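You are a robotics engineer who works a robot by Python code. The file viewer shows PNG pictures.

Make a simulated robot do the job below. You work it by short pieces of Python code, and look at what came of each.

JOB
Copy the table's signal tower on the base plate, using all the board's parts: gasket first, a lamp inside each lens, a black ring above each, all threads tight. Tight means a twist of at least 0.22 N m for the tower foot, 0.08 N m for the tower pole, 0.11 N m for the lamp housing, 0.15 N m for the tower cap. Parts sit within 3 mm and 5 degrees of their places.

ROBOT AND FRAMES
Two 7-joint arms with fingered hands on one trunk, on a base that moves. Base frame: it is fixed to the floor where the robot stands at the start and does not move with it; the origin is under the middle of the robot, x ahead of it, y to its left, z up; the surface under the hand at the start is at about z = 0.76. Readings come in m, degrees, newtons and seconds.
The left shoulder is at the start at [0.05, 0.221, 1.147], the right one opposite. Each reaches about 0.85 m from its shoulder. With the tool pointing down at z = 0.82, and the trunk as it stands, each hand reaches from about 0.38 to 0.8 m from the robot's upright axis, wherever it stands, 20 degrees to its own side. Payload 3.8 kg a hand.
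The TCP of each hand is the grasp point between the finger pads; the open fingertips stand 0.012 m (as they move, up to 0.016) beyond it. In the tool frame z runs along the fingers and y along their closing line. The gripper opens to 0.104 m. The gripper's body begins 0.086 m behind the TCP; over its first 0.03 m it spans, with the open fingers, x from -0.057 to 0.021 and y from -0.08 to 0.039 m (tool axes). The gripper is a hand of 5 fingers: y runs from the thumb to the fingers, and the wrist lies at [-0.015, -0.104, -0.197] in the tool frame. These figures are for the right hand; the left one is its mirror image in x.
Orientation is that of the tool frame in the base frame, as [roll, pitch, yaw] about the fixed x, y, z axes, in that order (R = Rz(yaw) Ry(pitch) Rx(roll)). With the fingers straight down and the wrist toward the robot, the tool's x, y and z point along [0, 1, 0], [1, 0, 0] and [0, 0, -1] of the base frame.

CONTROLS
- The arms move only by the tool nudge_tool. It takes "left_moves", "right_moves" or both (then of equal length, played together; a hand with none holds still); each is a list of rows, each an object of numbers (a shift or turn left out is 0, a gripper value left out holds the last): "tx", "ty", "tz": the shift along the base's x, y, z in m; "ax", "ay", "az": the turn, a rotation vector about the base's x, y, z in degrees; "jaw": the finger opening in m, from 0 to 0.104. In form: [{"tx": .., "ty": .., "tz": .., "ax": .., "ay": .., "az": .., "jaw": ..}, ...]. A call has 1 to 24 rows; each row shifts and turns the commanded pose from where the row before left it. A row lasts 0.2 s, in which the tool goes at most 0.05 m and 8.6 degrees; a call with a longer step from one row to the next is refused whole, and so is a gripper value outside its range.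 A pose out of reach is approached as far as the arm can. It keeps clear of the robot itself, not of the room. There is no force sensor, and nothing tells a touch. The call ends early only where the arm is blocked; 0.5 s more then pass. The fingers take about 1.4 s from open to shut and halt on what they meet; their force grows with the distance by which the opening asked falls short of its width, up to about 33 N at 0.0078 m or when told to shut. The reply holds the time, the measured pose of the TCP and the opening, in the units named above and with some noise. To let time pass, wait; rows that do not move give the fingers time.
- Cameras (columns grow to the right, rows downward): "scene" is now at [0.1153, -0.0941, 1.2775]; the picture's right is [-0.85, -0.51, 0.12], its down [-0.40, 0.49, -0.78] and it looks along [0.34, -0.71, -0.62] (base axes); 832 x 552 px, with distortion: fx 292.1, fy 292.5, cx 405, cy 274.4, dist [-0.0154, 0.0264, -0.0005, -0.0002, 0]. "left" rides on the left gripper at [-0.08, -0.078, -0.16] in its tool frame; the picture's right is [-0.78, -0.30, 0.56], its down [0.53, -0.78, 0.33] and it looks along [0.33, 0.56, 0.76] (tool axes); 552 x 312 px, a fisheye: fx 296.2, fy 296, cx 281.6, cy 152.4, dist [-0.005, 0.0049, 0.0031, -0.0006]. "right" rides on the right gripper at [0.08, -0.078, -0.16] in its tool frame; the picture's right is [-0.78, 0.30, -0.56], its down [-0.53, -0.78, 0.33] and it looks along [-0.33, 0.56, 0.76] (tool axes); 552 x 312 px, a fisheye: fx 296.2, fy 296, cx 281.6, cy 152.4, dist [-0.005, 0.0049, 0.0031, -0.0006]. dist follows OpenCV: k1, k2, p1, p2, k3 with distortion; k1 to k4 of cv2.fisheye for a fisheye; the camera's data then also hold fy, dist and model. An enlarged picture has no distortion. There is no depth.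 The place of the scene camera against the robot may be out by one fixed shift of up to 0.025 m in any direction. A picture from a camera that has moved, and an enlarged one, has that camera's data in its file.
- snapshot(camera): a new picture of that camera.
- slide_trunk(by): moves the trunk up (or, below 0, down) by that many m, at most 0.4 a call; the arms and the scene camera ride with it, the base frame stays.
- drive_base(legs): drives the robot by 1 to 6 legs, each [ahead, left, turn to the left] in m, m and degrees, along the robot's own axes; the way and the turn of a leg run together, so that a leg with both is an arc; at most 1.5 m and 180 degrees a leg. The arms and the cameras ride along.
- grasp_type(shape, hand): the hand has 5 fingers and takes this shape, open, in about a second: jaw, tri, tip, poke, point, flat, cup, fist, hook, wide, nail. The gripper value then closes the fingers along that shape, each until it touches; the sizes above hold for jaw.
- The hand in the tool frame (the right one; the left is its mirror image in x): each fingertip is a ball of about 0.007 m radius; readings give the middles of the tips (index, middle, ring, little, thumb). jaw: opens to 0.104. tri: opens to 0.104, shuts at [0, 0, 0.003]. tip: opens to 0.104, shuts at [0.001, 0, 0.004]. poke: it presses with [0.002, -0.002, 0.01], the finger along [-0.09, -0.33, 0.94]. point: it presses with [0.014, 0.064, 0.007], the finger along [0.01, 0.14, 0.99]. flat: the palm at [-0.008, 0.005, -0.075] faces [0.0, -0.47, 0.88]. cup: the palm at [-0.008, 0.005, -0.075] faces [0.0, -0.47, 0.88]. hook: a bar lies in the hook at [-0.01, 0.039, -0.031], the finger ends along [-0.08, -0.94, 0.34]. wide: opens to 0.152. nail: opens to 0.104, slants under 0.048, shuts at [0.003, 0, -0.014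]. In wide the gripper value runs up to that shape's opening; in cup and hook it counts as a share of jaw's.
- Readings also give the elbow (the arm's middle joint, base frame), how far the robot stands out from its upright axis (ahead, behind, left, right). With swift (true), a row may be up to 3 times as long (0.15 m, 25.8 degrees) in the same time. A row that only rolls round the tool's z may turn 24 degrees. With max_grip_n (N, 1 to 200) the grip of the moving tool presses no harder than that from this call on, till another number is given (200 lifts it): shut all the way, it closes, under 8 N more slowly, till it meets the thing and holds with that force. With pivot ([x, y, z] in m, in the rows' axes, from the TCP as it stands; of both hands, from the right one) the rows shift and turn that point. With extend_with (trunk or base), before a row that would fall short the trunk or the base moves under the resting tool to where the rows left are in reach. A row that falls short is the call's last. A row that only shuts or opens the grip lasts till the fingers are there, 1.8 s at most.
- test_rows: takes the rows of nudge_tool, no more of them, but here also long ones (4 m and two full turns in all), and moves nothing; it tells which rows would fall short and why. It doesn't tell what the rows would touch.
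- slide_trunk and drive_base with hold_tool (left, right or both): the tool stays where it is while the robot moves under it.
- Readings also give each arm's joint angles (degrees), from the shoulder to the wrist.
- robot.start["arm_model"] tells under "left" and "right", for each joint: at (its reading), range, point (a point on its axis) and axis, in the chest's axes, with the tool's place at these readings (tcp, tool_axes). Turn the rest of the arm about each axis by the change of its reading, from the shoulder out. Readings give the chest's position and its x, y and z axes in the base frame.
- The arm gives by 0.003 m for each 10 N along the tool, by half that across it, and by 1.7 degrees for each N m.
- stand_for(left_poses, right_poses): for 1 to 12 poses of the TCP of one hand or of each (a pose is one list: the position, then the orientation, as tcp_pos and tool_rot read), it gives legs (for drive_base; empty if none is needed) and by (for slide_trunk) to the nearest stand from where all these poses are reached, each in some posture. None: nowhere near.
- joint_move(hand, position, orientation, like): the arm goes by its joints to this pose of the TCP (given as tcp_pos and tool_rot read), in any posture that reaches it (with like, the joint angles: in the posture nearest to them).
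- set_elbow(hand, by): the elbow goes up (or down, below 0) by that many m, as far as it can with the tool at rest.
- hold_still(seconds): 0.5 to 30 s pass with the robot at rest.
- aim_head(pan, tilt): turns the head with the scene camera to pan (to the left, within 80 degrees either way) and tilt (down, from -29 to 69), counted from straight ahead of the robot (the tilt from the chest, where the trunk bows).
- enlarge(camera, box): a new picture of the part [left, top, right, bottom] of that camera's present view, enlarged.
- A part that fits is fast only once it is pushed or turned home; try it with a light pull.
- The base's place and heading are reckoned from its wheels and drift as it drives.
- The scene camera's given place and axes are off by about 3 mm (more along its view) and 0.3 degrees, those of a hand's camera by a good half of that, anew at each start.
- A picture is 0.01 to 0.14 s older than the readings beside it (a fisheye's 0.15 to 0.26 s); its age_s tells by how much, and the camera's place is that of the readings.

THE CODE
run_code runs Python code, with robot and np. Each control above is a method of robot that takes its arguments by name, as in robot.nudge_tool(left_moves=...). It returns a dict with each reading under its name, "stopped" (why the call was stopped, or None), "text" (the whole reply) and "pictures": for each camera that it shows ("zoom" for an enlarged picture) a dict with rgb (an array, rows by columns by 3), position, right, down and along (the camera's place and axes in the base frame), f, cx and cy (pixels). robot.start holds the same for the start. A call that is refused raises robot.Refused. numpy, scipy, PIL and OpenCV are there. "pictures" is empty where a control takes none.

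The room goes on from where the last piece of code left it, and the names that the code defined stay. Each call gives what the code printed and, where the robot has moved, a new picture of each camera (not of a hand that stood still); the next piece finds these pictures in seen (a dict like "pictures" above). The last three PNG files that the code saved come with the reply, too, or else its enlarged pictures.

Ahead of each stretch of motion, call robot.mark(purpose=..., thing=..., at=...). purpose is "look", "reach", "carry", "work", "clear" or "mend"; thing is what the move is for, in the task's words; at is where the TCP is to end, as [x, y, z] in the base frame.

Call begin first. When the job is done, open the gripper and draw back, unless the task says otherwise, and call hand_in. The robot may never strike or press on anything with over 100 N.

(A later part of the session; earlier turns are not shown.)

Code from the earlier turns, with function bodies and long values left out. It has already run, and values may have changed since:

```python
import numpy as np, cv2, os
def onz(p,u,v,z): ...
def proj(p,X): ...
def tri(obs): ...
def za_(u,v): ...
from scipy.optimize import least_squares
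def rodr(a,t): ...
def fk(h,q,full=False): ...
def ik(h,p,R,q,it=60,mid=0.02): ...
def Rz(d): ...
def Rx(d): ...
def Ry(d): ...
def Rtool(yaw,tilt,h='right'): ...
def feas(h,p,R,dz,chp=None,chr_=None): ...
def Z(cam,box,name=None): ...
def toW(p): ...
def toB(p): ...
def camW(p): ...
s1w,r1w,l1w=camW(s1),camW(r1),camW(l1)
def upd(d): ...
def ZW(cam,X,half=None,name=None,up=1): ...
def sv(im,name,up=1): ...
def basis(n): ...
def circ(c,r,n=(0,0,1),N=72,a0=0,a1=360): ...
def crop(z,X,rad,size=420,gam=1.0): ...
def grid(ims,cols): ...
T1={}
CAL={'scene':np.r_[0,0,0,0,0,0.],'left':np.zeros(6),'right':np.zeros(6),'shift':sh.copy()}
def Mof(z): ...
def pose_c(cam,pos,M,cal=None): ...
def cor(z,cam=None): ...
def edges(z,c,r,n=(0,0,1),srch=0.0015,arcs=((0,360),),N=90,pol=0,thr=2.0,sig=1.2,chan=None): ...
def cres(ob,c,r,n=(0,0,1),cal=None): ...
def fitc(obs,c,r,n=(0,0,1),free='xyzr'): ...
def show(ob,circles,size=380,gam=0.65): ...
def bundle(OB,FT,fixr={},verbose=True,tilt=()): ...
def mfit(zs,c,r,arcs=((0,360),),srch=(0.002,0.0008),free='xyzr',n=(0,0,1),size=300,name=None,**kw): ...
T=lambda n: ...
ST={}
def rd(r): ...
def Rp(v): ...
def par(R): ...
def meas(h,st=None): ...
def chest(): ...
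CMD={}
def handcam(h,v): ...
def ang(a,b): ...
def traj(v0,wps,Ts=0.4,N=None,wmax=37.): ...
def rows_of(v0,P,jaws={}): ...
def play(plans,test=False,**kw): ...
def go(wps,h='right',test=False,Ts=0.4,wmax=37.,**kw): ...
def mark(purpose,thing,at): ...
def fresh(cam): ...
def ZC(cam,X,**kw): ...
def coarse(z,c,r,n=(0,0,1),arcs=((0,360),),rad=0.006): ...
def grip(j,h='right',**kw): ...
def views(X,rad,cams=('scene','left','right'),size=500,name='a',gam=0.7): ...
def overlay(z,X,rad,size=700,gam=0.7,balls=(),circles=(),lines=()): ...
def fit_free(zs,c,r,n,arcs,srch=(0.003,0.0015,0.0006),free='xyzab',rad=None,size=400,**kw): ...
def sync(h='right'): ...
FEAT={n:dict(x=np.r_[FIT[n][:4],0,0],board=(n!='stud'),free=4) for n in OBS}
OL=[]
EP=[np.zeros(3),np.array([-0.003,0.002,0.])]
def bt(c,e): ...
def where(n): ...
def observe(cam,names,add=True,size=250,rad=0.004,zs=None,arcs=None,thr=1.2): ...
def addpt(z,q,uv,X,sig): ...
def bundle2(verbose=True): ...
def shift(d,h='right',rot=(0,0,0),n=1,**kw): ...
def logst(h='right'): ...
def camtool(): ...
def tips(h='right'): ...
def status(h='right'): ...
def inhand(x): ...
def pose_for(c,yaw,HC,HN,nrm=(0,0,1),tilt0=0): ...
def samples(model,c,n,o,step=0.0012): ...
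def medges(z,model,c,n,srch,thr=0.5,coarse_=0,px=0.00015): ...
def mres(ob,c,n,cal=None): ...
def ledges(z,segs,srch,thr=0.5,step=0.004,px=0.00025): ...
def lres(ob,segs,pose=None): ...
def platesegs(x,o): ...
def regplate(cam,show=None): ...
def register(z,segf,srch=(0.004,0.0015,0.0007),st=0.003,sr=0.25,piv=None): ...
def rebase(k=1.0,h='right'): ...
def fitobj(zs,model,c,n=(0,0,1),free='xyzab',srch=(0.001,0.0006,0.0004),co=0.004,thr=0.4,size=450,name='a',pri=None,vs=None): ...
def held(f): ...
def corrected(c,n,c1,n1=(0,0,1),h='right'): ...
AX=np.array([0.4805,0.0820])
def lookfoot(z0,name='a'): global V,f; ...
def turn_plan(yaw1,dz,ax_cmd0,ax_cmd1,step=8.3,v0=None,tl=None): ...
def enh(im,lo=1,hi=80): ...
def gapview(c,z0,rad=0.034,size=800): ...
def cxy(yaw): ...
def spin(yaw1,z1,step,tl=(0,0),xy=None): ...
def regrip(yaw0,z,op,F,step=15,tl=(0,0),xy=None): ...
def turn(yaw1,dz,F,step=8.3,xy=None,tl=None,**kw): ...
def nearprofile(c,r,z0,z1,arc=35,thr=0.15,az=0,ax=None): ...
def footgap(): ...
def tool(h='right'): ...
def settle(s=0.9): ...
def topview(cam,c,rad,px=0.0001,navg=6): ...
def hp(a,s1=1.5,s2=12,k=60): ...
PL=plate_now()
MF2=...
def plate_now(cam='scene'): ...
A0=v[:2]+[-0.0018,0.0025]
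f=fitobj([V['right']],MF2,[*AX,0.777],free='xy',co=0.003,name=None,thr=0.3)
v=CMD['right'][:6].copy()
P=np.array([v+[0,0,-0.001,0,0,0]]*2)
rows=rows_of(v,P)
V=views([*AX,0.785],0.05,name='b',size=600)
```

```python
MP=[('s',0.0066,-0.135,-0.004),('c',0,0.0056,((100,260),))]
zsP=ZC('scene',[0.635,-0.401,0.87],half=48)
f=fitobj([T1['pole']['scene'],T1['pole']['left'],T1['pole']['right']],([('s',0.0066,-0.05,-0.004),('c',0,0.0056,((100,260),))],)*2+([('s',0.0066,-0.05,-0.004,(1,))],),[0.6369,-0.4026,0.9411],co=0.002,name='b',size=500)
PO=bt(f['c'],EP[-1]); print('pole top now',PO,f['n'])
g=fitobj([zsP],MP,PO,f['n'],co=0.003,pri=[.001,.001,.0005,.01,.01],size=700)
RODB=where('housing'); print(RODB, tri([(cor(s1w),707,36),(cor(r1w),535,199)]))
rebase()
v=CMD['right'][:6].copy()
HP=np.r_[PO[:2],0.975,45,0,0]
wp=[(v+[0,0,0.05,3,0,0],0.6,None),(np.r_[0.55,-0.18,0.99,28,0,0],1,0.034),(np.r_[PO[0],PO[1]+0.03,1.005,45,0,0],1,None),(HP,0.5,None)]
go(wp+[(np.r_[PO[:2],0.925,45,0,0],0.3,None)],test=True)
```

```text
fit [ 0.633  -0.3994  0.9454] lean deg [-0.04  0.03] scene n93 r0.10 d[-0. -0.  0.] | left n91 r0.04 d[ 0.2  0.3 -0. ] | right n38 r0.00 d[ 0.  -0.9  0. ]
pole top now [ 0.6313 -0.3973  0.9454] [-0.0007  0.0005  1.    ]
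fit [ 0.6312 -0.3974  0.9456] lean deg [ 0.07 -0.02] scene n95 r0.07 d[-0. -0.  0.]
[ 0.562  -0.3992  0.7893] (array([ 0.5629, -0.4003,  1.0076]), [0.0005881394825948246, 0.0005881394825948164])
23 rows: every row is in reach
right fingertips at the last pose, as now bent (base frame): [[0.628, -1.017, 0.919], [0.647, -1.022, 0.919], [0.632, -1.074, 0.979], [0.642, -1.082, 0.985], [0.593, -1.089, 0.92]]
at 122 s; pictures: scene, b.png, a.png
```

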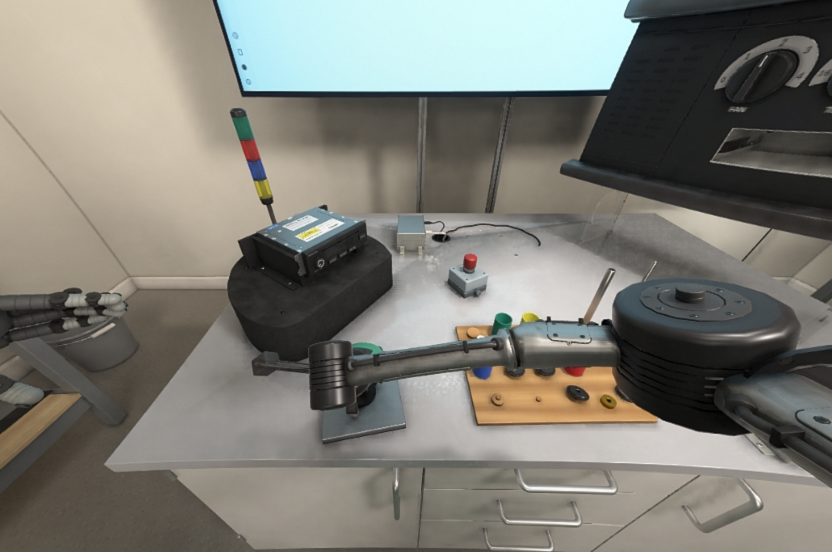

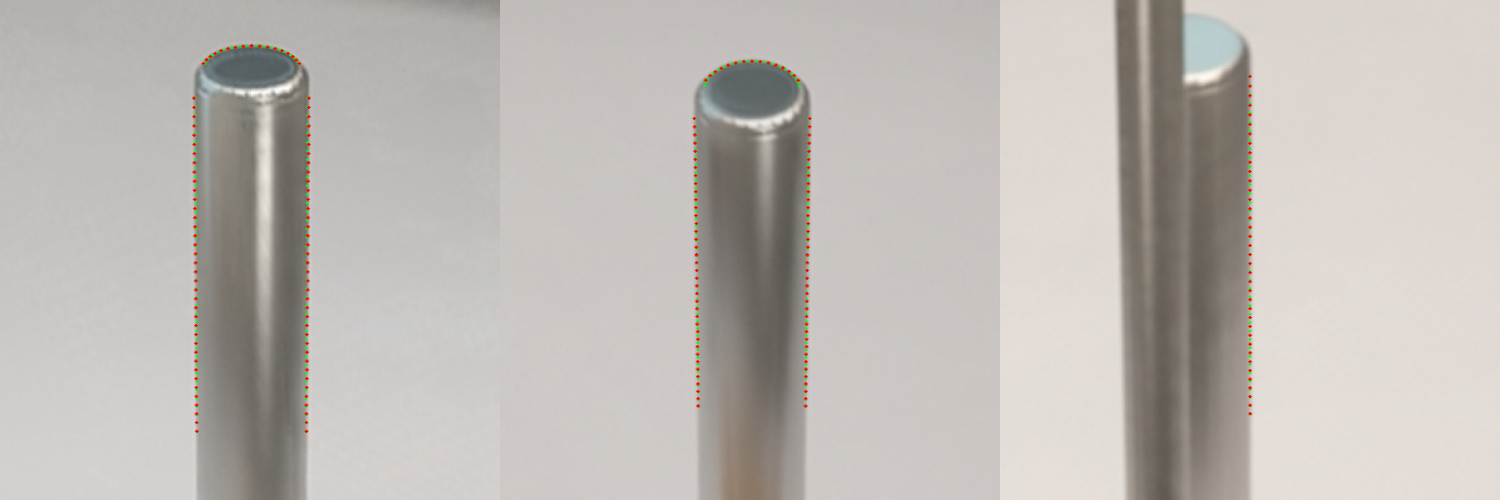

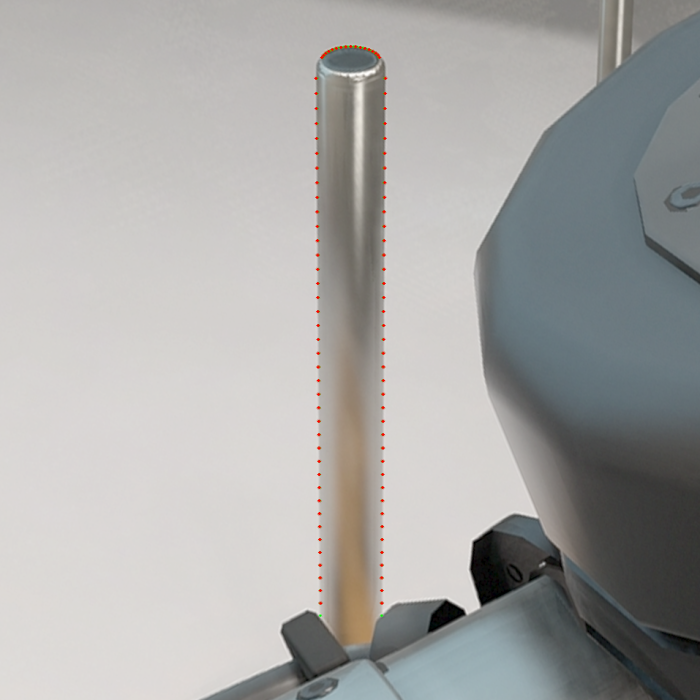

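```python
mark('reach','tower pole',[*PO[:2],0.925])
go(wp,max_grip_n=20)
V=views([PO[0]-0.02,PO[1],0.97],0.09,size=600,name='b')
V=views([*PO[:2],0.93],0.04,name=None)
MPt=[('s',0.0066,-0.04,-0.004),('c',0,0.0056,((100,260),))]
f=fitobj([V['scene'],V['right']],MPt,PO,free='xyz',co=0.003,name='a',pri=[.0005,.0005,.0005,1,1],vs=dict(scene=0.0002,right=0.002)); held(f)
```

```text
right t 126.1 pos [ 0.6314 -0.4     0.9743] par [45.14  0.23  0.49] err mm [ 0.1 -2.7 -0.7] deg [-0.18  0.51  0.14] gap 0.0344 q [ 98  54 -85  51 115 -70 -52] stopped: None
fit [ 0.6311 -0.3974  0.9456] lean deg [0. 0.] scene n77 r0.12 d[-0. -0.  0.] | right n68 r0.05 d[-0.1  0.4  1.5]
in hand [ 2.31  2.09 27.14] [ 0.004  -0.0085 -1.    ]
at 126 s; pictures: scene, right, b.png, a.png
```

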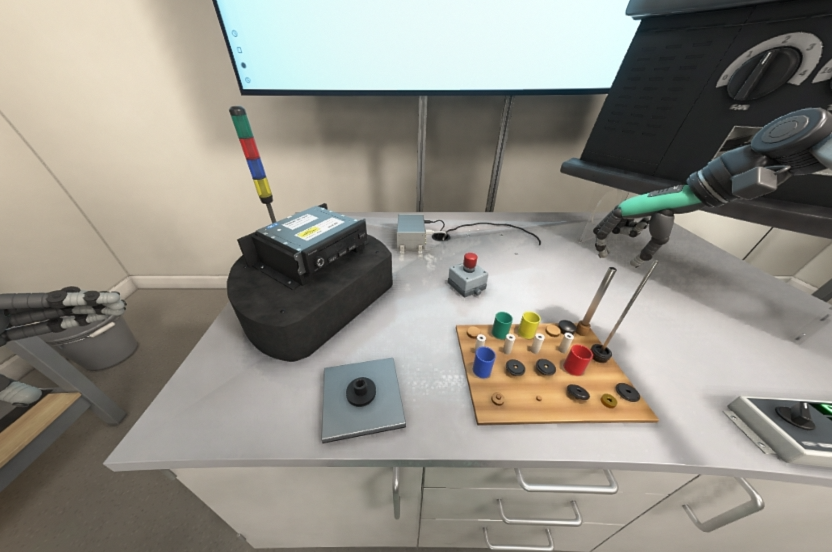

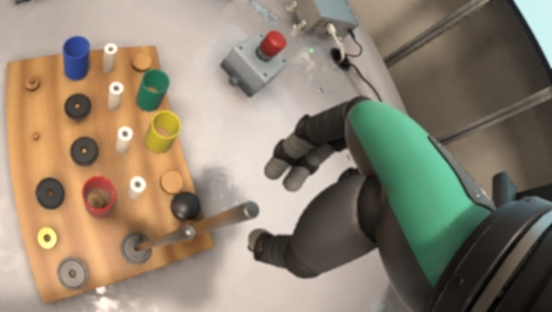

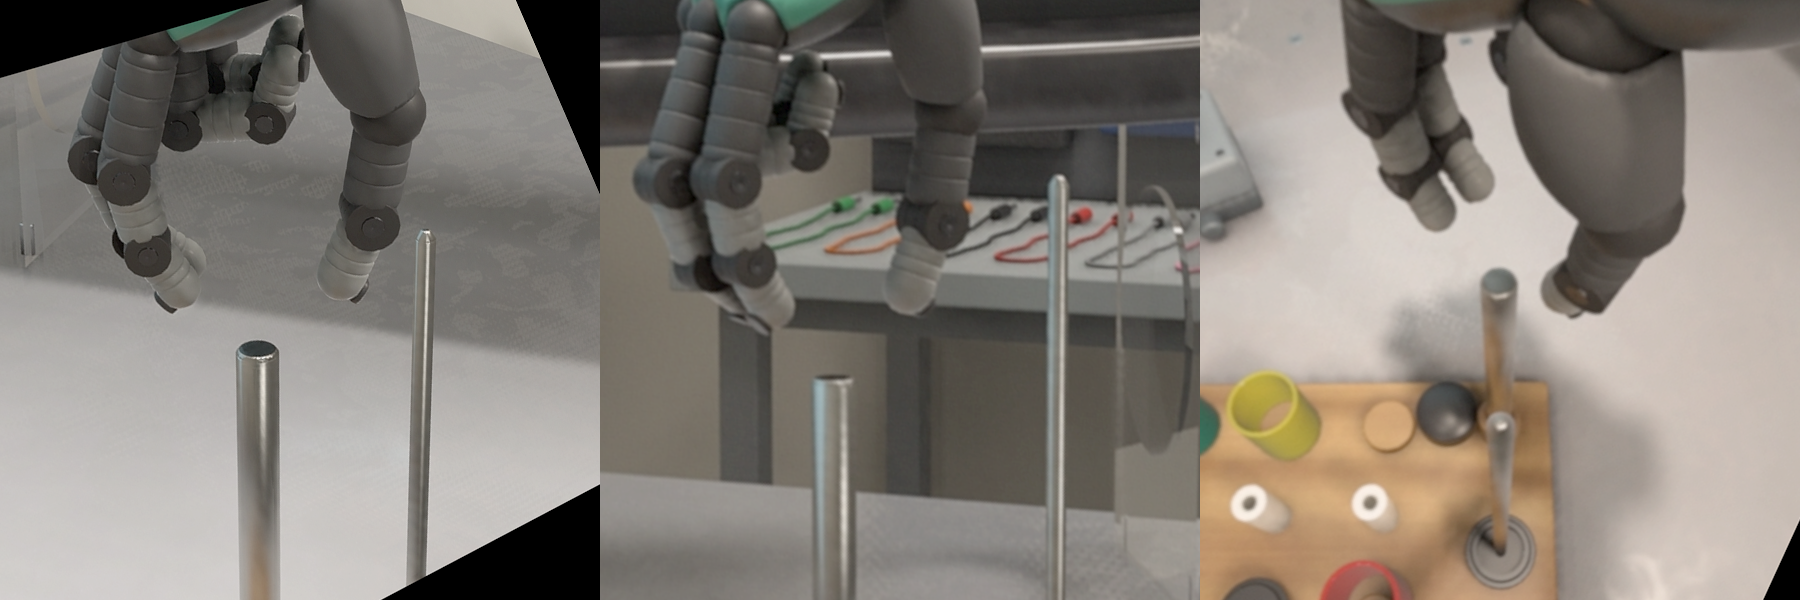

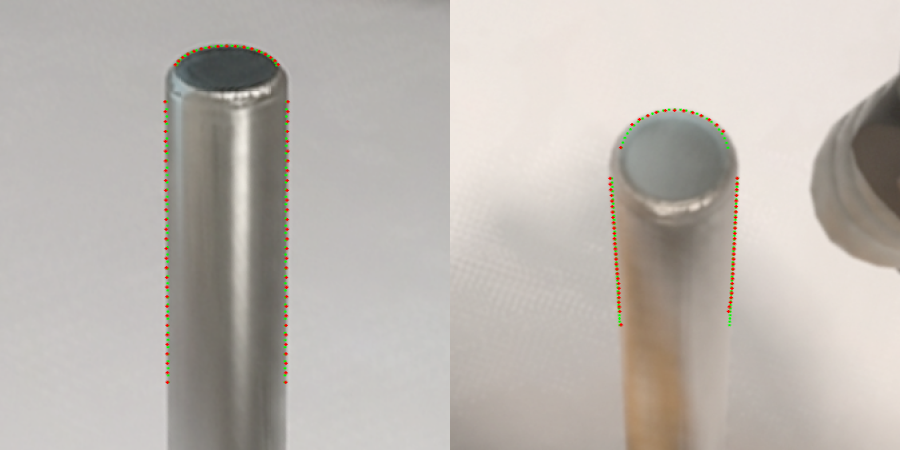

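```python
HCp=held(f)[0]
IM=observe('right',['lamp1','lamp2','lamp3','lamp4','blue','red','yellow','green','ringA','ringB','ringF','brass'])+observe('scene',['ringA','ringB','ringF','brass','blue','red'])
sv(grid(IM,6),'b')
bundle2(1)
Vf=views([*AX,0.795],0.04,cams=('scene','left'),name=None); fl=regplate('left')
g=fitobj([Vf['scene'],Vf['left']],MF2,[*AX,0.777],free='xyz',co=0.003,name='a',thr=0.3,vs=dict(scene=0.0002,left=0.001),size=600)
print(FEAT['stud']['x']); plate_now()
```

```text
in hand [ 2.31  2.09 27.14] [ 0.004  -0.0085 -1.    ]
right lamp1 shift mm [-1.95  1.2 ] res 0.016 True
right lamp2 shift mm [-1.65  1.17] res 0.012 True
right lamp3 shift mm [-1.33  1.08] res 0.033 True
right lamp4 shift mm [-1.12  0.97] res 0.019 True
right blue shift mm [-2.14  1.22] res 0.018 True
right red shift mm [-1.07  0.67] res 0.021 True
right yellow shift mm [-1.21  1.19] res 0.046 True
right green shift mm [-1.44  1.33] res 0.029 True
right ringA shift mm [-1.87  0.98] res 0.023 True
right ringB shift mm [-1.32  0.73] res 0.025 True
right ringF shift mm [-1.06  0.05] res 0.101 True
right brass shift mm [-1.17  0.25] res 0.137 True
scene ringA shift mm [-0.51 -1.  ] res 0.025 True
scene ringB shift mm [-0.22 -1.01] res 0.027 True
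scene ringF shift mm [ 0.17 -1.29] res 0.022 True
scene brass shift mm [-0.07 -1.4 ] res 0.022 True
scene blue shift mm [-0.68 -0.93] res 0.022 True
scene red shift mm [ 0.01 -1.19] res 0.067 True
scene [0.21 0.49 0.42] [0.108 0.034 0.173] +- [1.97 1.97 2.91]
left [ 0.05 -0.41  0.03] [-0.085 -0.057  0.022] +- [0.56 0.57 0.57]
right [1.23 0.57 1.8 ] [-0.024 -0.075 -0.001] +- [0.31 0.3  0.43]
shift [  0.49   0.07 -13.4 ] [] +- [2.68 2.08 2.44]
board 1 [-0.0029  0.0011  0.0119]
left [0.299 0.492 1.121] [-0.03  0.03  0.  ] [-0.01  -0.013  0.007]
left [0.3   0.492 1.12 ] [-0.06  0.01  0.01] [-0.003 -0.021  0.008]
left [0.3   0.492 1.12 ] [ 0.   -0.01  0.05] [ 0.01   0.002 -0.003]
left [0.3   0.492 1.12 ] [-0.   -0.02  0.01] [ 0.009 -0.004 -0.005]
left [0.301 0.493 1.12 ] [0.01 0.07 0.08] [-0.03  -0.02   0.022]
left [ 0.345 -0.16   1.248] [ 0.08 -0.09 -0.16] [ 0.014  0.049 -0.028]
right [ 0.247 -0.418  1.216] [-0.06  0.08 -0.36] [ 0.007 -0.085  0.006]
right [ 0.29  -0.121  0.918] [ 0.41 -0.56 -0.05] [ 0.095  0.079 -0.013]
right [0.366 0.06  0.948] [-0.34  0.34 -0.05] [-0.048 -0.047  0.007]
right [ 0.367 -0.286  0.984] [ 0.03 -0.05  0.02] [ 0.017  0.001 -0.024]
right [ 0.462 -0.054  0.993] [ 0.03 -0.05  0.14] [ 0.005 -0.018 -0.009]
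right [ 0.521 -0.398  1.135] [0.14 0.15 0.34] [-0.065  0.086  0.032]
scene [0.173 0.002 1.282] [ 0.07  0.06 -0.03] [-0.016  0.016 -0.   ]
scene [0.173 0.002 1.282] [-0.   -0.01 -0.  ] [ 0.004 -0.001 -0.005]
scene [0.173 0.002 1.281] [ 0.06 -0.01 -0.06] [-0.002  0.019 -0.008]
scene [0.174 0.002 1.28 ] [-0.14 -0.02  0.08] [ 0.011 -0.036  0.016]
scene [0.174 0.002 1.278] [ 0.02 -0.01  0.02] [ 0.003  0.003 -0.002]
reg left [ 0.15 -0.23 -0.03] [ 0.028 -0.021  0.003] n [ 8 31 35 35] res 0.09
fit [0.4804 0.0817 0.7769] lean deg [0. 0.] scene n132 r0.04 d[-0. -0. -0.] | left n124 r0.07 d[0.1 0.4 0.1]
[0.4803 0.0816 0.7844 0.004  0.     0.    ]
plate [-0.01 -0.23] 0.05 inliers 125
at 126 s; pictures: b.png, a.png
```

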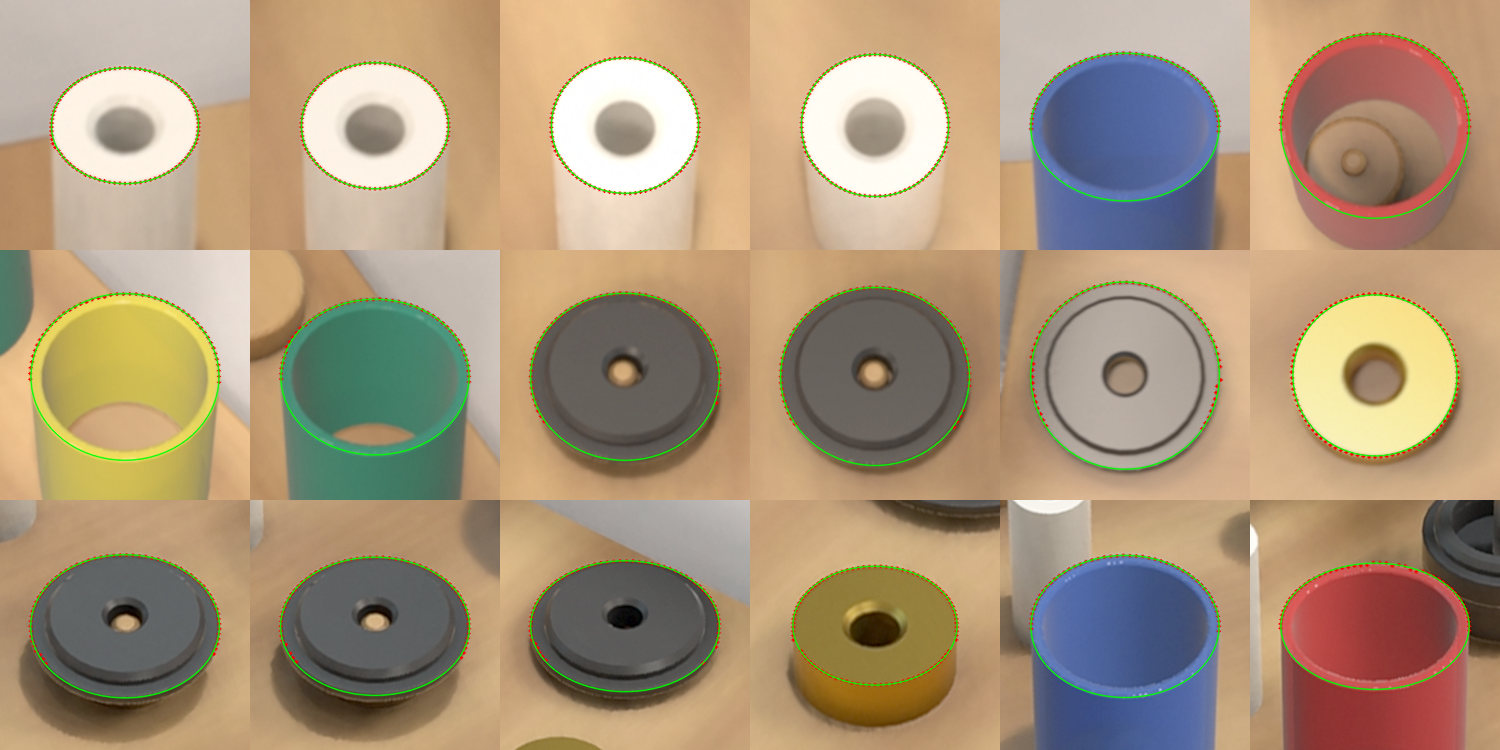

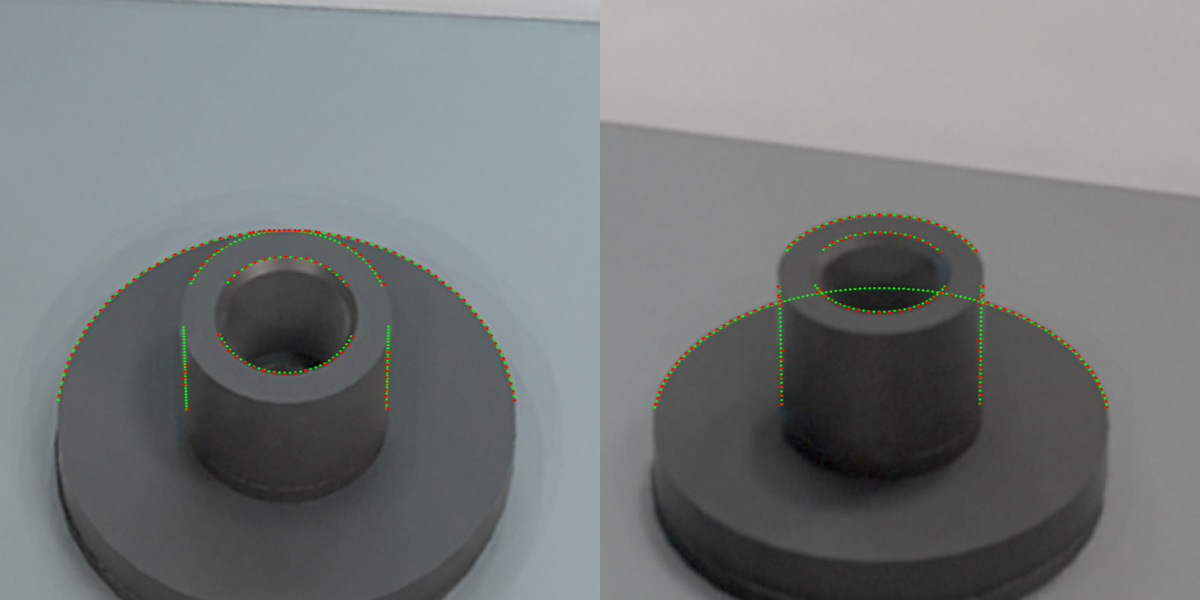

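```python
EP.append(EP[-1]+[0,-0.001,0.002])
for o in OL[-18:]: o['ep']=2
bundle2(0); print({k:(CAL[k][:3]*1e3).round(2) for k in CAL})
AX=np.array([0.4804,0.0817])
f=fitobj([V['scene'],V['right']],MPt,PO,free='xyz',co=0.003,name=None,pri=[.001,.001,.0005,1,1],vs=dict(scene=0.0002,right=0.001)); HCp=held(f)[0]
p,R=tool(); rebase(); v=CMD['right'][:6].copy()
G=np.r_[(p+R@HCp)[:2]+(R@np.array([0,0.001,0]))[:2],0.9295,45,0,0]; print(G)
go([(np.r_[G[:2],0.955,G[3:]],0.3,None),(G,0.3,None)])
grip(0,max_grip_n=12)
V=views([*PO[:2],0.93],0.05,name='b',size=600)
```

```text
board 1 [-0.0028  0.0013  0.0094]
board 2 [-0.0035  0.0008  0.0131]
{'scene': array([0.18, 0.45, 0.52]), 'left': array([ 0.06, -0.36, -0.14]), 'right': array([1.3 , 0.52, 1.64]), 'shift': array([  0.18,  -0.13, -13.27])}
fit [ 0.6311 -0.3973  0.9458] lean deg [0. 0.] scene n77 r0.12 d[-0. -0.  0.] | right n68 r0.06 d[0.2 0.2 0.8]
in hand [ 1.93  2.25 27.71] [ 0.004  -0.0085 -1.    ]
[ 0.6321 -0.3965  0.9295 45.      0.      0.    ]
right t 127.8 pos [ 0.6327 -0.3953  0.9298] par [45.07  0.34 -0.13] err mm [0.6 1.2 0.3] deg [0.34 0.15 0.07] gap 0.0344 q [ 93  54 -84  53 116 -66 -54] stopped: None
right t 130.2 pos [ 0.6336 -0.3953  0.93  ] par [45.04  0.18 -0.18] err mm [1.6 1.2 0.5] deg [ 0.26 -0.    0.04] gap 0.0067 q [ 93  54 -84  53 115 -66 -53] stopped: None
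[[ 0.0081  0.0114  0.0035]
 [-0.0102  0.0111  0.0029]
 [ 0.0015 -0.0075  0.0028]]
at 130 s; pictures: scene, right, b.png
```

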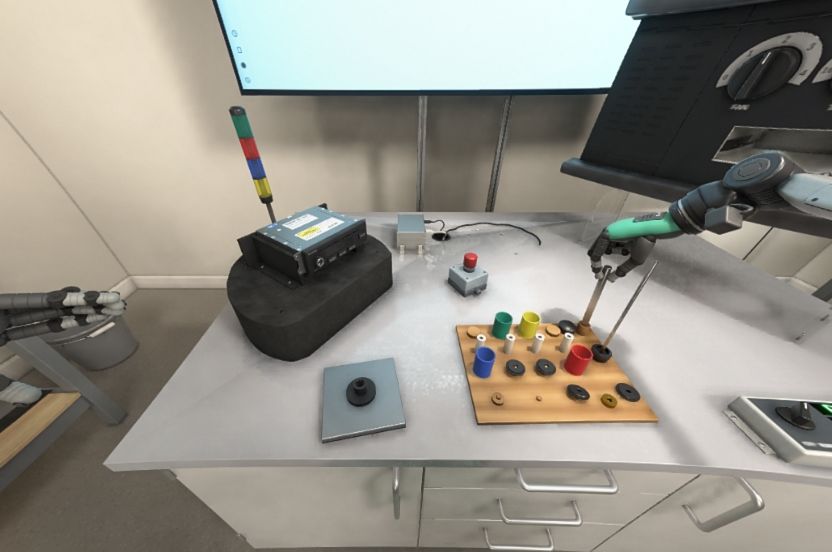

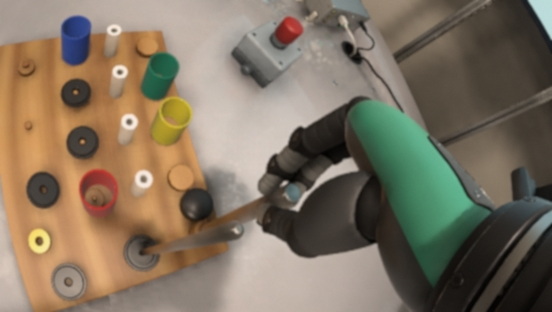

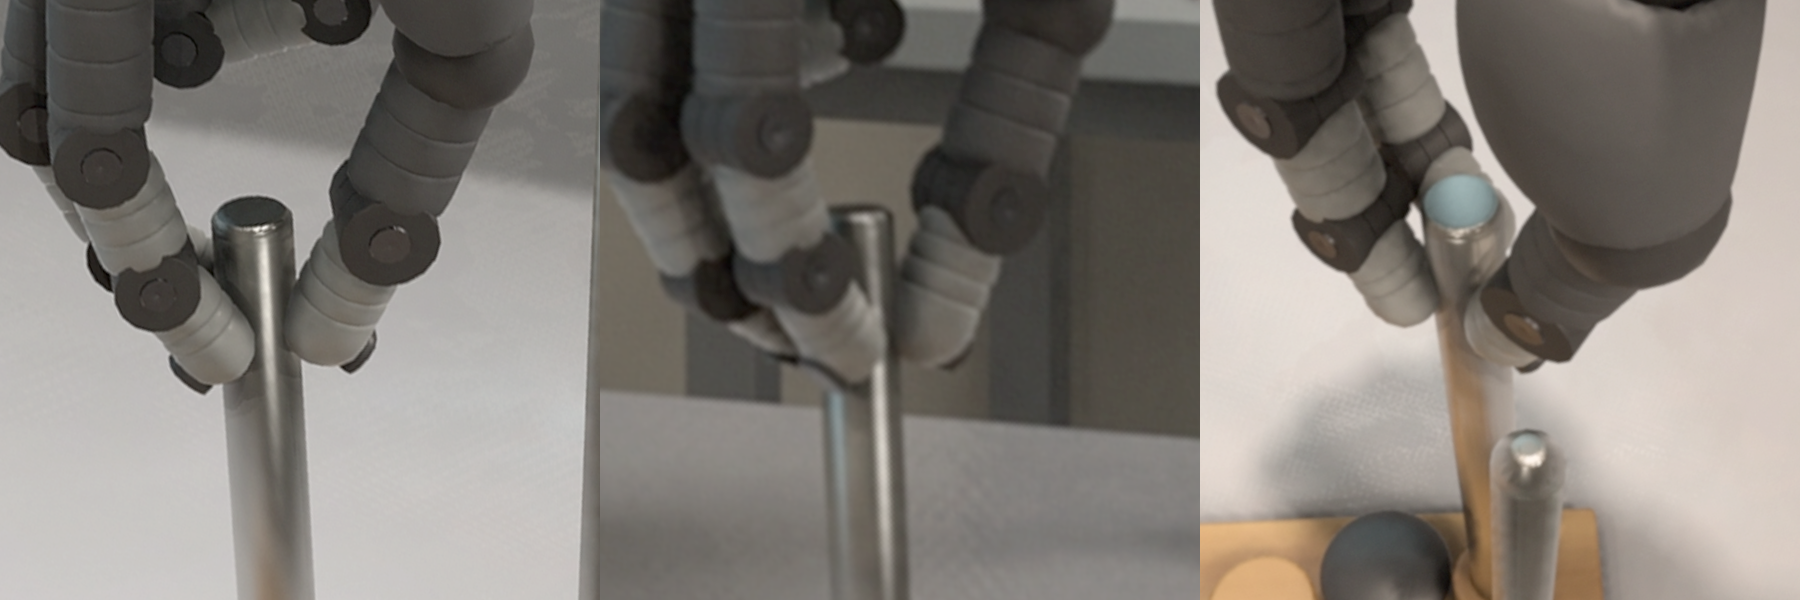

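```python
MPs=[('s',0.0067,-0.135,-0.04),('s',0.0067,-0.012,-0.004),('c',0,0.0056,((100,260),))]
V=views([*PO[:2],0.875],0.085,name=None)
f=fitobj(V,MPs,PO+[0.005,0.005,0],(0.03,0.03,1),co=0.004,name='a',size=600,vs=dict(scene=0.0002,left=0.001,right=0.001)); HC,HN=held(f)
print('bottom',f['c']-0.1755*f['n'])
```

```text
fit [ 0.6381 -0.3925  0.9456] lean deg [1.97 2.17] scene n107 r0.03 d[-0.1 -0.1 -0. ] | left n83 r0.08 d[0.2 0.  0. ] | right n74 r0.06 d[1.2 1.3 0.7]
in hand [ -1.07   6.85 -16.22] [ 0.0055  0.0542 -0.9985]
bottom [ 0.632  -0.3991  0.7703]
at 130 s; pictures: a.png
```

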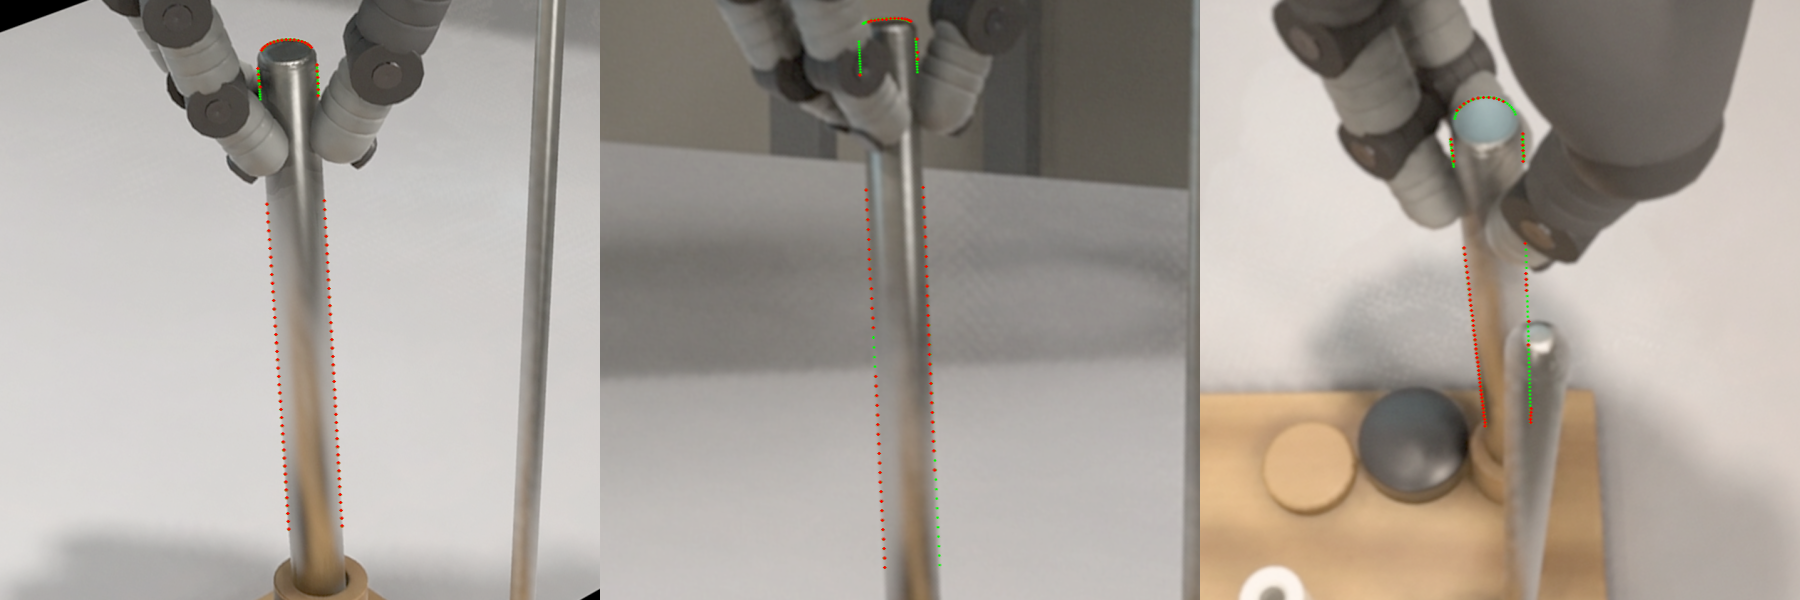

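```python
LP_=0.1755
mid=f['c']-(LP_-0.012)*f['n']
U=corrected(mid,f['n'],mid); print(U-CMD['right'][:6])
HB=HC-LP_*HN   # pole's bottom in the tool frame
def plan_pole(yaw):
    H=pose_for([*AX,0.809],yaw,HB,HN)
    return H,[(U,0.12,None),(U+[0,0,0.032,0,0,0],0.2,None),(U+[0,0.005,0.085,0,0,0],0.7,None),(np.r_[0.585,-0.25,1.015,60,U[4:]],1,None),(np.r_[H[0],H[1]-0.01,1.005,yaw-5,H[4:]],1,None),(H,0.35,None)]
for yaw in (130,145):
    H,wp=plan_pole(yaw); P,_=traj(CMD['right'],wp); P=P[list(range(1,len(P),2))[:12]+[-1]]
    S=np.array([H+[0,0,-0.015,y-yaw,0,0] for y in np.linspace(yaw,-65,11)])
    print(yaw,robot.test_rows(right_moves=rows_of(CMD['right'],np.vstack([P,S])))['text'].split('\n')[0], len(P))
```

```text
[-0.0051 -0.0056 -0.      0.0035  0.1381 -2.9242]
130 every row is in reach 13
145 every row is in reach 13
at 130 s; pictures: scene
```

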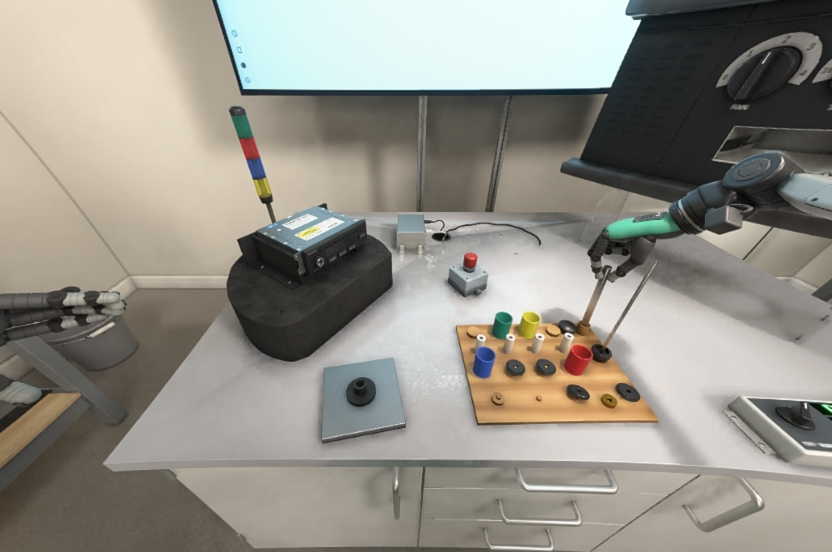

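```python
H,wp=plan_pole(135); H[2]+=0.005; wp[-1]=(H,0.35,None)
mark('carry','tower pole',H)
go(wp); print(np.array(ST['right_fingertips'])[[0,1,4]])
MPb=[('s',0.0067,0.004,0.13),('c',0,0.0058,((-75,75),))]
def lookpole(name='a'):
    global V,f
    p,R=tool(); c=p+R@HB; n=R@HN
    V=views(c+0.085*n,0.10,cams=('scene','left'),name=None); fl=regplate('left'); V['left']=fl(V['left'])
    f=fitobj(V,MPb,c,n,co=0.007,srch=(0.002,0.001,0.0005),name=name,size=700,vs=dict(scene=0.0002,left=0.0005)); print('off',((f['c']-[*AX,0.8048])*1e3).round(1))
def regplate(cam,show=None):
    z=ZC(cam,[*PL[:2],0.77],half=125 if cam=='right' else 62)
    if cam=='right': f_,im=register(z,lambda o:platesegs(PL,o),piv=tool()[0],srch=(0.005,0.0015,0.0007))
    else: f_,im=register(z,lambda o:platesegs(PL,o),srch=(0.003,0.0012,0.0007),st=0.001,sr=0.1,piv=np.r_[AX,0.8])
    if show: sv(im,show)
    return f_
lookpole()
```

```text
right t 136.3 pos [0.4862 0.0778 0.9728] par [134.75   0.28  -3.34] err mm [ 2.4  1.2 -0.2] deg [ 0.19  0.14 -0.25] gap 0.0056 q [ 96   6 -83  56 124 -91 -83] stopped: None
[[ 0.0078  0.01    0.0037]
 [-0.0102  0.0111  0.0029]
 [-0.0004 -0.008   0.0029]]
reg left [ 0.37 -1.5  -1.11] [ 0.047 -0.028 -0.055] n [25 31 35 34] res 0.06
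fit [0.4826 0.0823 0.8124] lean deg [0.57 0.03] scene n83 r0.06 d[0.1 0.  0.1] | left n70 r0.13 d[-0.7 -0.  -0.4]
off [2.2 0.6 7.6]
at 136 s; pictures: scene, right, a.png
```

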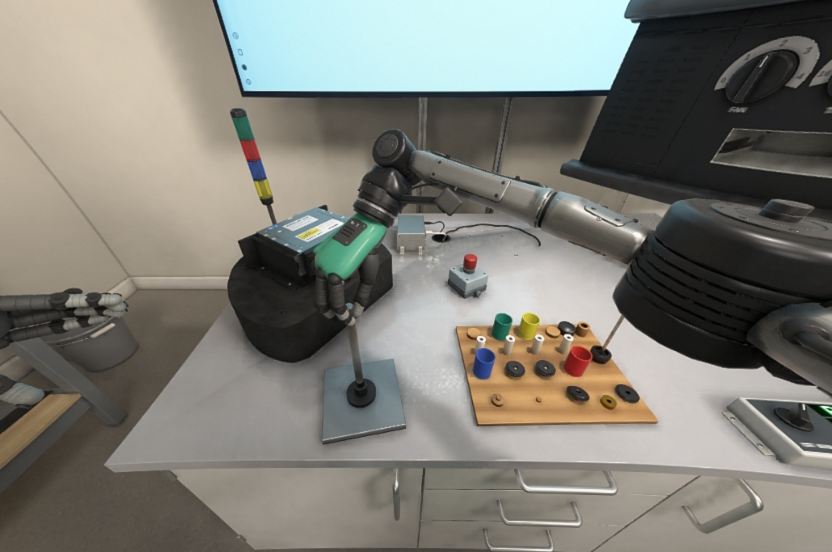

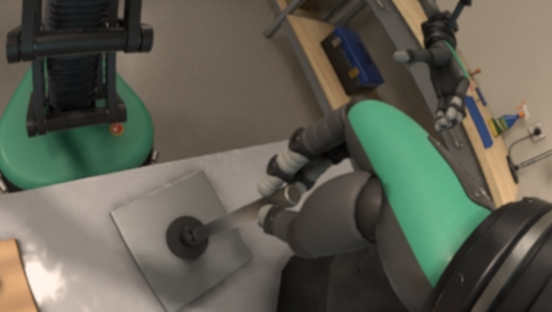

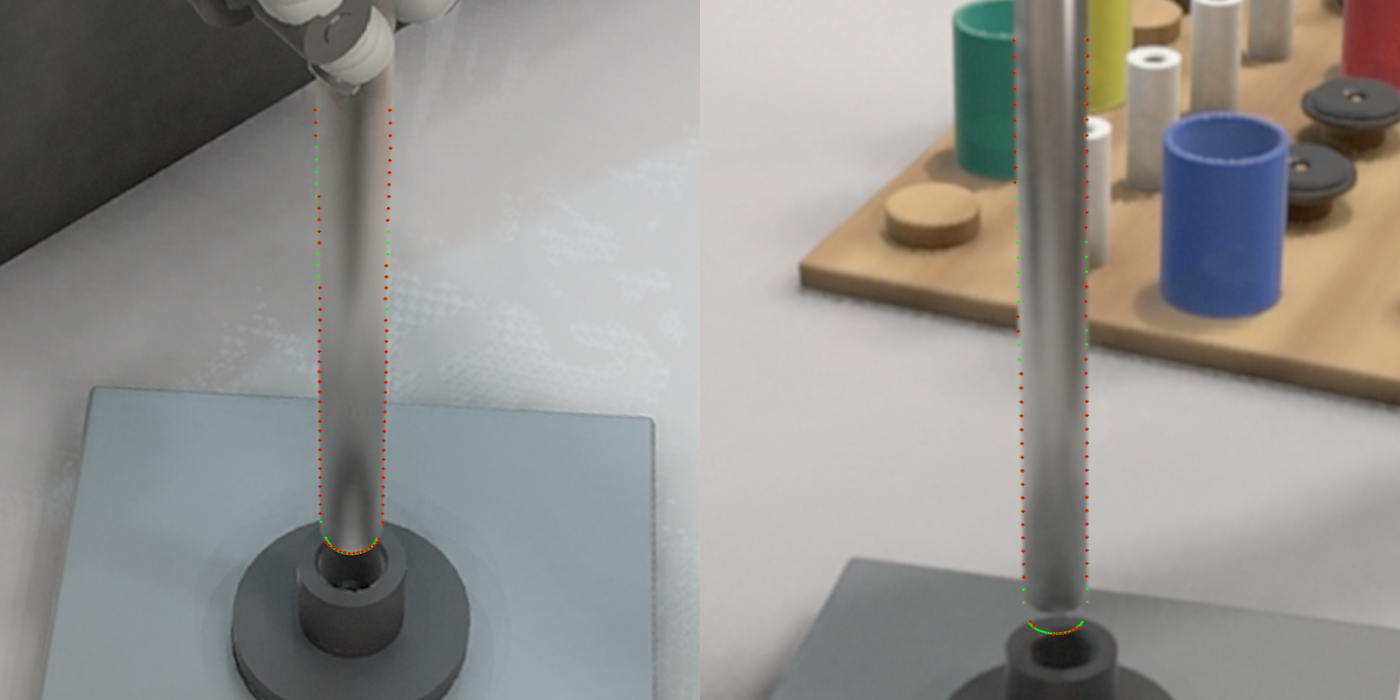

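```python
def tie(z,model,c,n=(0,0,1),co=0.003,thr=0.4,quiet=False):
    """shift the picture's pose across the line of sight so that the reference model fits at c"""
    zc=cor(z); d=np.asarray(c)-zc['position']; d/=np.linalg.norm(d); e1=np.cross(d,[0,0,1.]); e1/=np.linalg.norm(e1); e2=np.cross(e1,d); t=np.zeros(2); c=np.array(c,float)
    for it,s_ in enumerate((0.001,0.0006,0.0004)):
        ob=medges(z,model,c+t[0]*e1+t[1]*e2,n,s_,thr,coarse_=co if it==0 else 0)
        def f(t,k):
            e=mres(ob,c+t[0]*e1+t[1]*e2,n)/k; return np.r_[np.sign(e)*np.sqrt(np.log1p(e*e)),t/0.003]
        for k in ((0.002,0.0005,0.0002) if it==0 else (0.0002,)): t=least_squares(f,t,x_scale=1e-3,args=(k,)).x
    sh_=t[0]*e1+t[1]*e2
    if not quiet: print('tie',z['cam'],(t*1e3).round(2),'n',len(ob['I']),'res',np.median(np.abs(mres(ob,c+sh_,n))*1e3).round(2))
    return lambda y:dict(y,position=y['position']-sh_)
MFoot=[('c',0.0064,0.027,((95,140),(220,265))),('c',0,0.027,((-85,85),)),('c',0.0279,0.008,((-70,70),)),('s',0.0117,0.009,0.026)]
MPb=[('s',0.0067,0.004,0.13)]
def lookpole(name='a',cams=('scene','left')):
    global V,f
    p,R=tool(); c=p+R@HB; n=R@HN
    V=views(np.r_[AX,0.86],0.105,cams=cams,name=None); Vb=views(np.r_[AX,0.80],0.04,cams=cams,name=None)
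    for k in cams: t=tie(Vb[k],MFoot,np.r_[AX,0.7769]); V[k]=t(V[k]); Vb[k]=t(Vb[k])
    z0=max(0.004,0.812-c[2]); f=fitobj(V,[('s',0.0067,z0,0.13)],c,n,free='xyab',co=0.006,srch=(0.0015,0.0008,0.0005),name=name,size=600,vs=dict(scene=0.0001,left=0.0001))
    print('off',((f['c']-[*AX,0.8048])*1e3).round(1))
    sv(grid([overlay(Vb[k],np.r_[AX,0.807],0.022,500,circles=[(f['c'],0.0058,f['n']),(np.r_[AX,0.8048],0.008)]) for k in cams],len(cams)),'b')
lookpole()
```

```text
tie scene [-0.02 -0.05] n 111 res 0.06
tie left [-0.87 -2.93] n 91 res 0.08
fit [0.4815 0.082  0.8138] lean deg [0.61 0.02] scene n70 r0.06 d[ 0.  0. -0.] | left n61 r0.15 d[-0. -0.  0.]
off [1.1 0.3 9. ]
at 136 s; pictures: a.png, b.png
```

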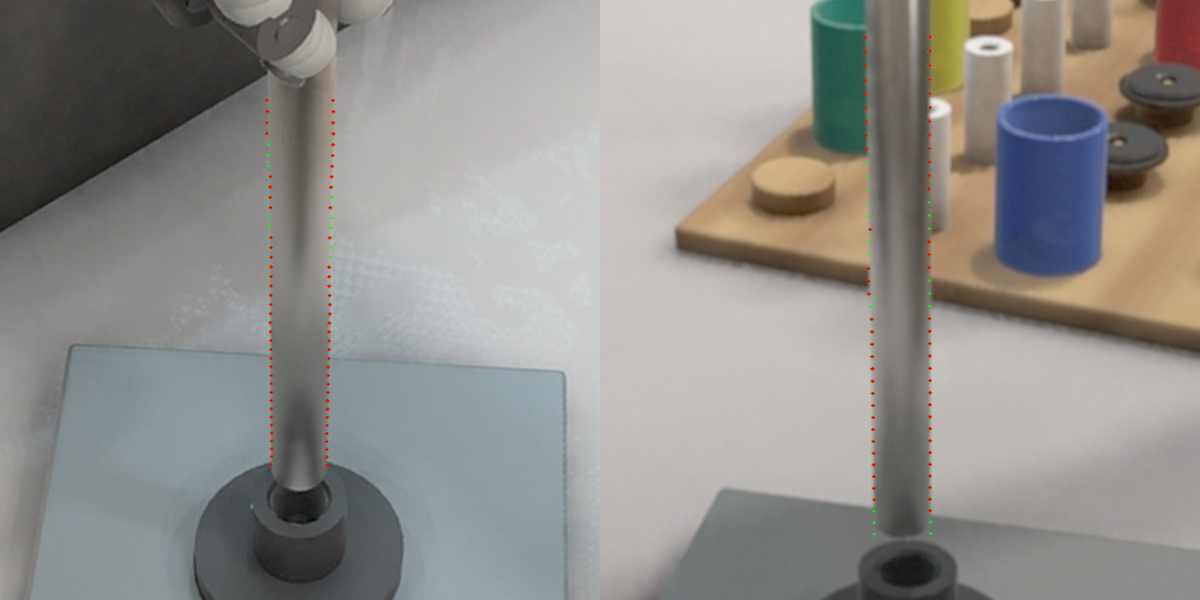

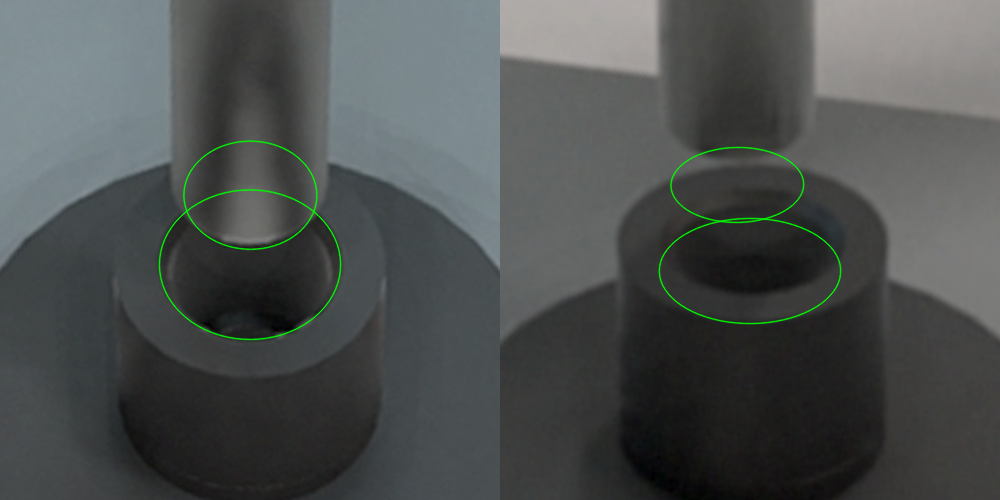

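```python
MFoot=[('c',0.0064,0.027,((95,140),(220,265))),('c',0.0279,0.008,((-70,70),)),('s',0.0117,0.009,0.026)]
c=f['c']+[0,0,0.003]
U=corrected(c,f['n'],[*AX,0.8085]); print(U-CMD['right'][:6])
go([(U,0.12,None),(U+[0,0,-0.008,0,0,0],0.06,None)],Ts=0.3)
HB=HC-0.1725*HN
lookpole()
def poletop(c0,name='c',cams=('scene','left','right')):
    Vt=views(c0,0.035,cams=cams,name=None)
    g=fitobj(Vt,[('s',0.0067,-0.011,-0.003),('s',0.0067,-0.05,-0.035),('c',0,0.0056,((100,260),))],c0,free='xyz',co=0.003,name=name,vs=dict(scene=0.0002,left=0.001,right=0.001)); held(g); return g
p,R=tool(); g=poletop(p+R@HC)
```

```text
[-0.0028 -0.0003 -0.0083 -0.0007 -0.4483  0.4189]
right t 137.8 pos [0.483  0.0799 0.9563] par [134.76  -0.02  -3.08] err mm [ 2.   3.5 -0.4] deg [ 0.2   0.35 -0.24] gap 0.0056 q [ 94   7 -83  58 123 -89 -83] stopped: None
tie scene [ 0.02 -0.07] n 70 res 0.06
tie left [-0.46  0.02] n 66 res 0.05
fit [0.4802 0.0822 0.8003] lean deg [ 0.46 -0.15] scene n66 r0.07 d[-0.  0.  0.] | left n71 r0.18 d[ 0. -0. -0.]
off [-0.2  0.5 -4.5]
fit [0.4809 0.0821 0.9739] lean deg [0. 0.] scene n33 r0.04 d[-0.  -0.1 -0. ] | left n32 r0.13 d[ 0.3  0.6 -0.4] | right n43 r0.06 d[-0.2  1.3  1.1]
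in hand [ -0.9    5.12 -18.42] [-0.0004  0.0536 -0.9986]
at 138 s; pictures: scene, right, a.png, b.png, c.png
```

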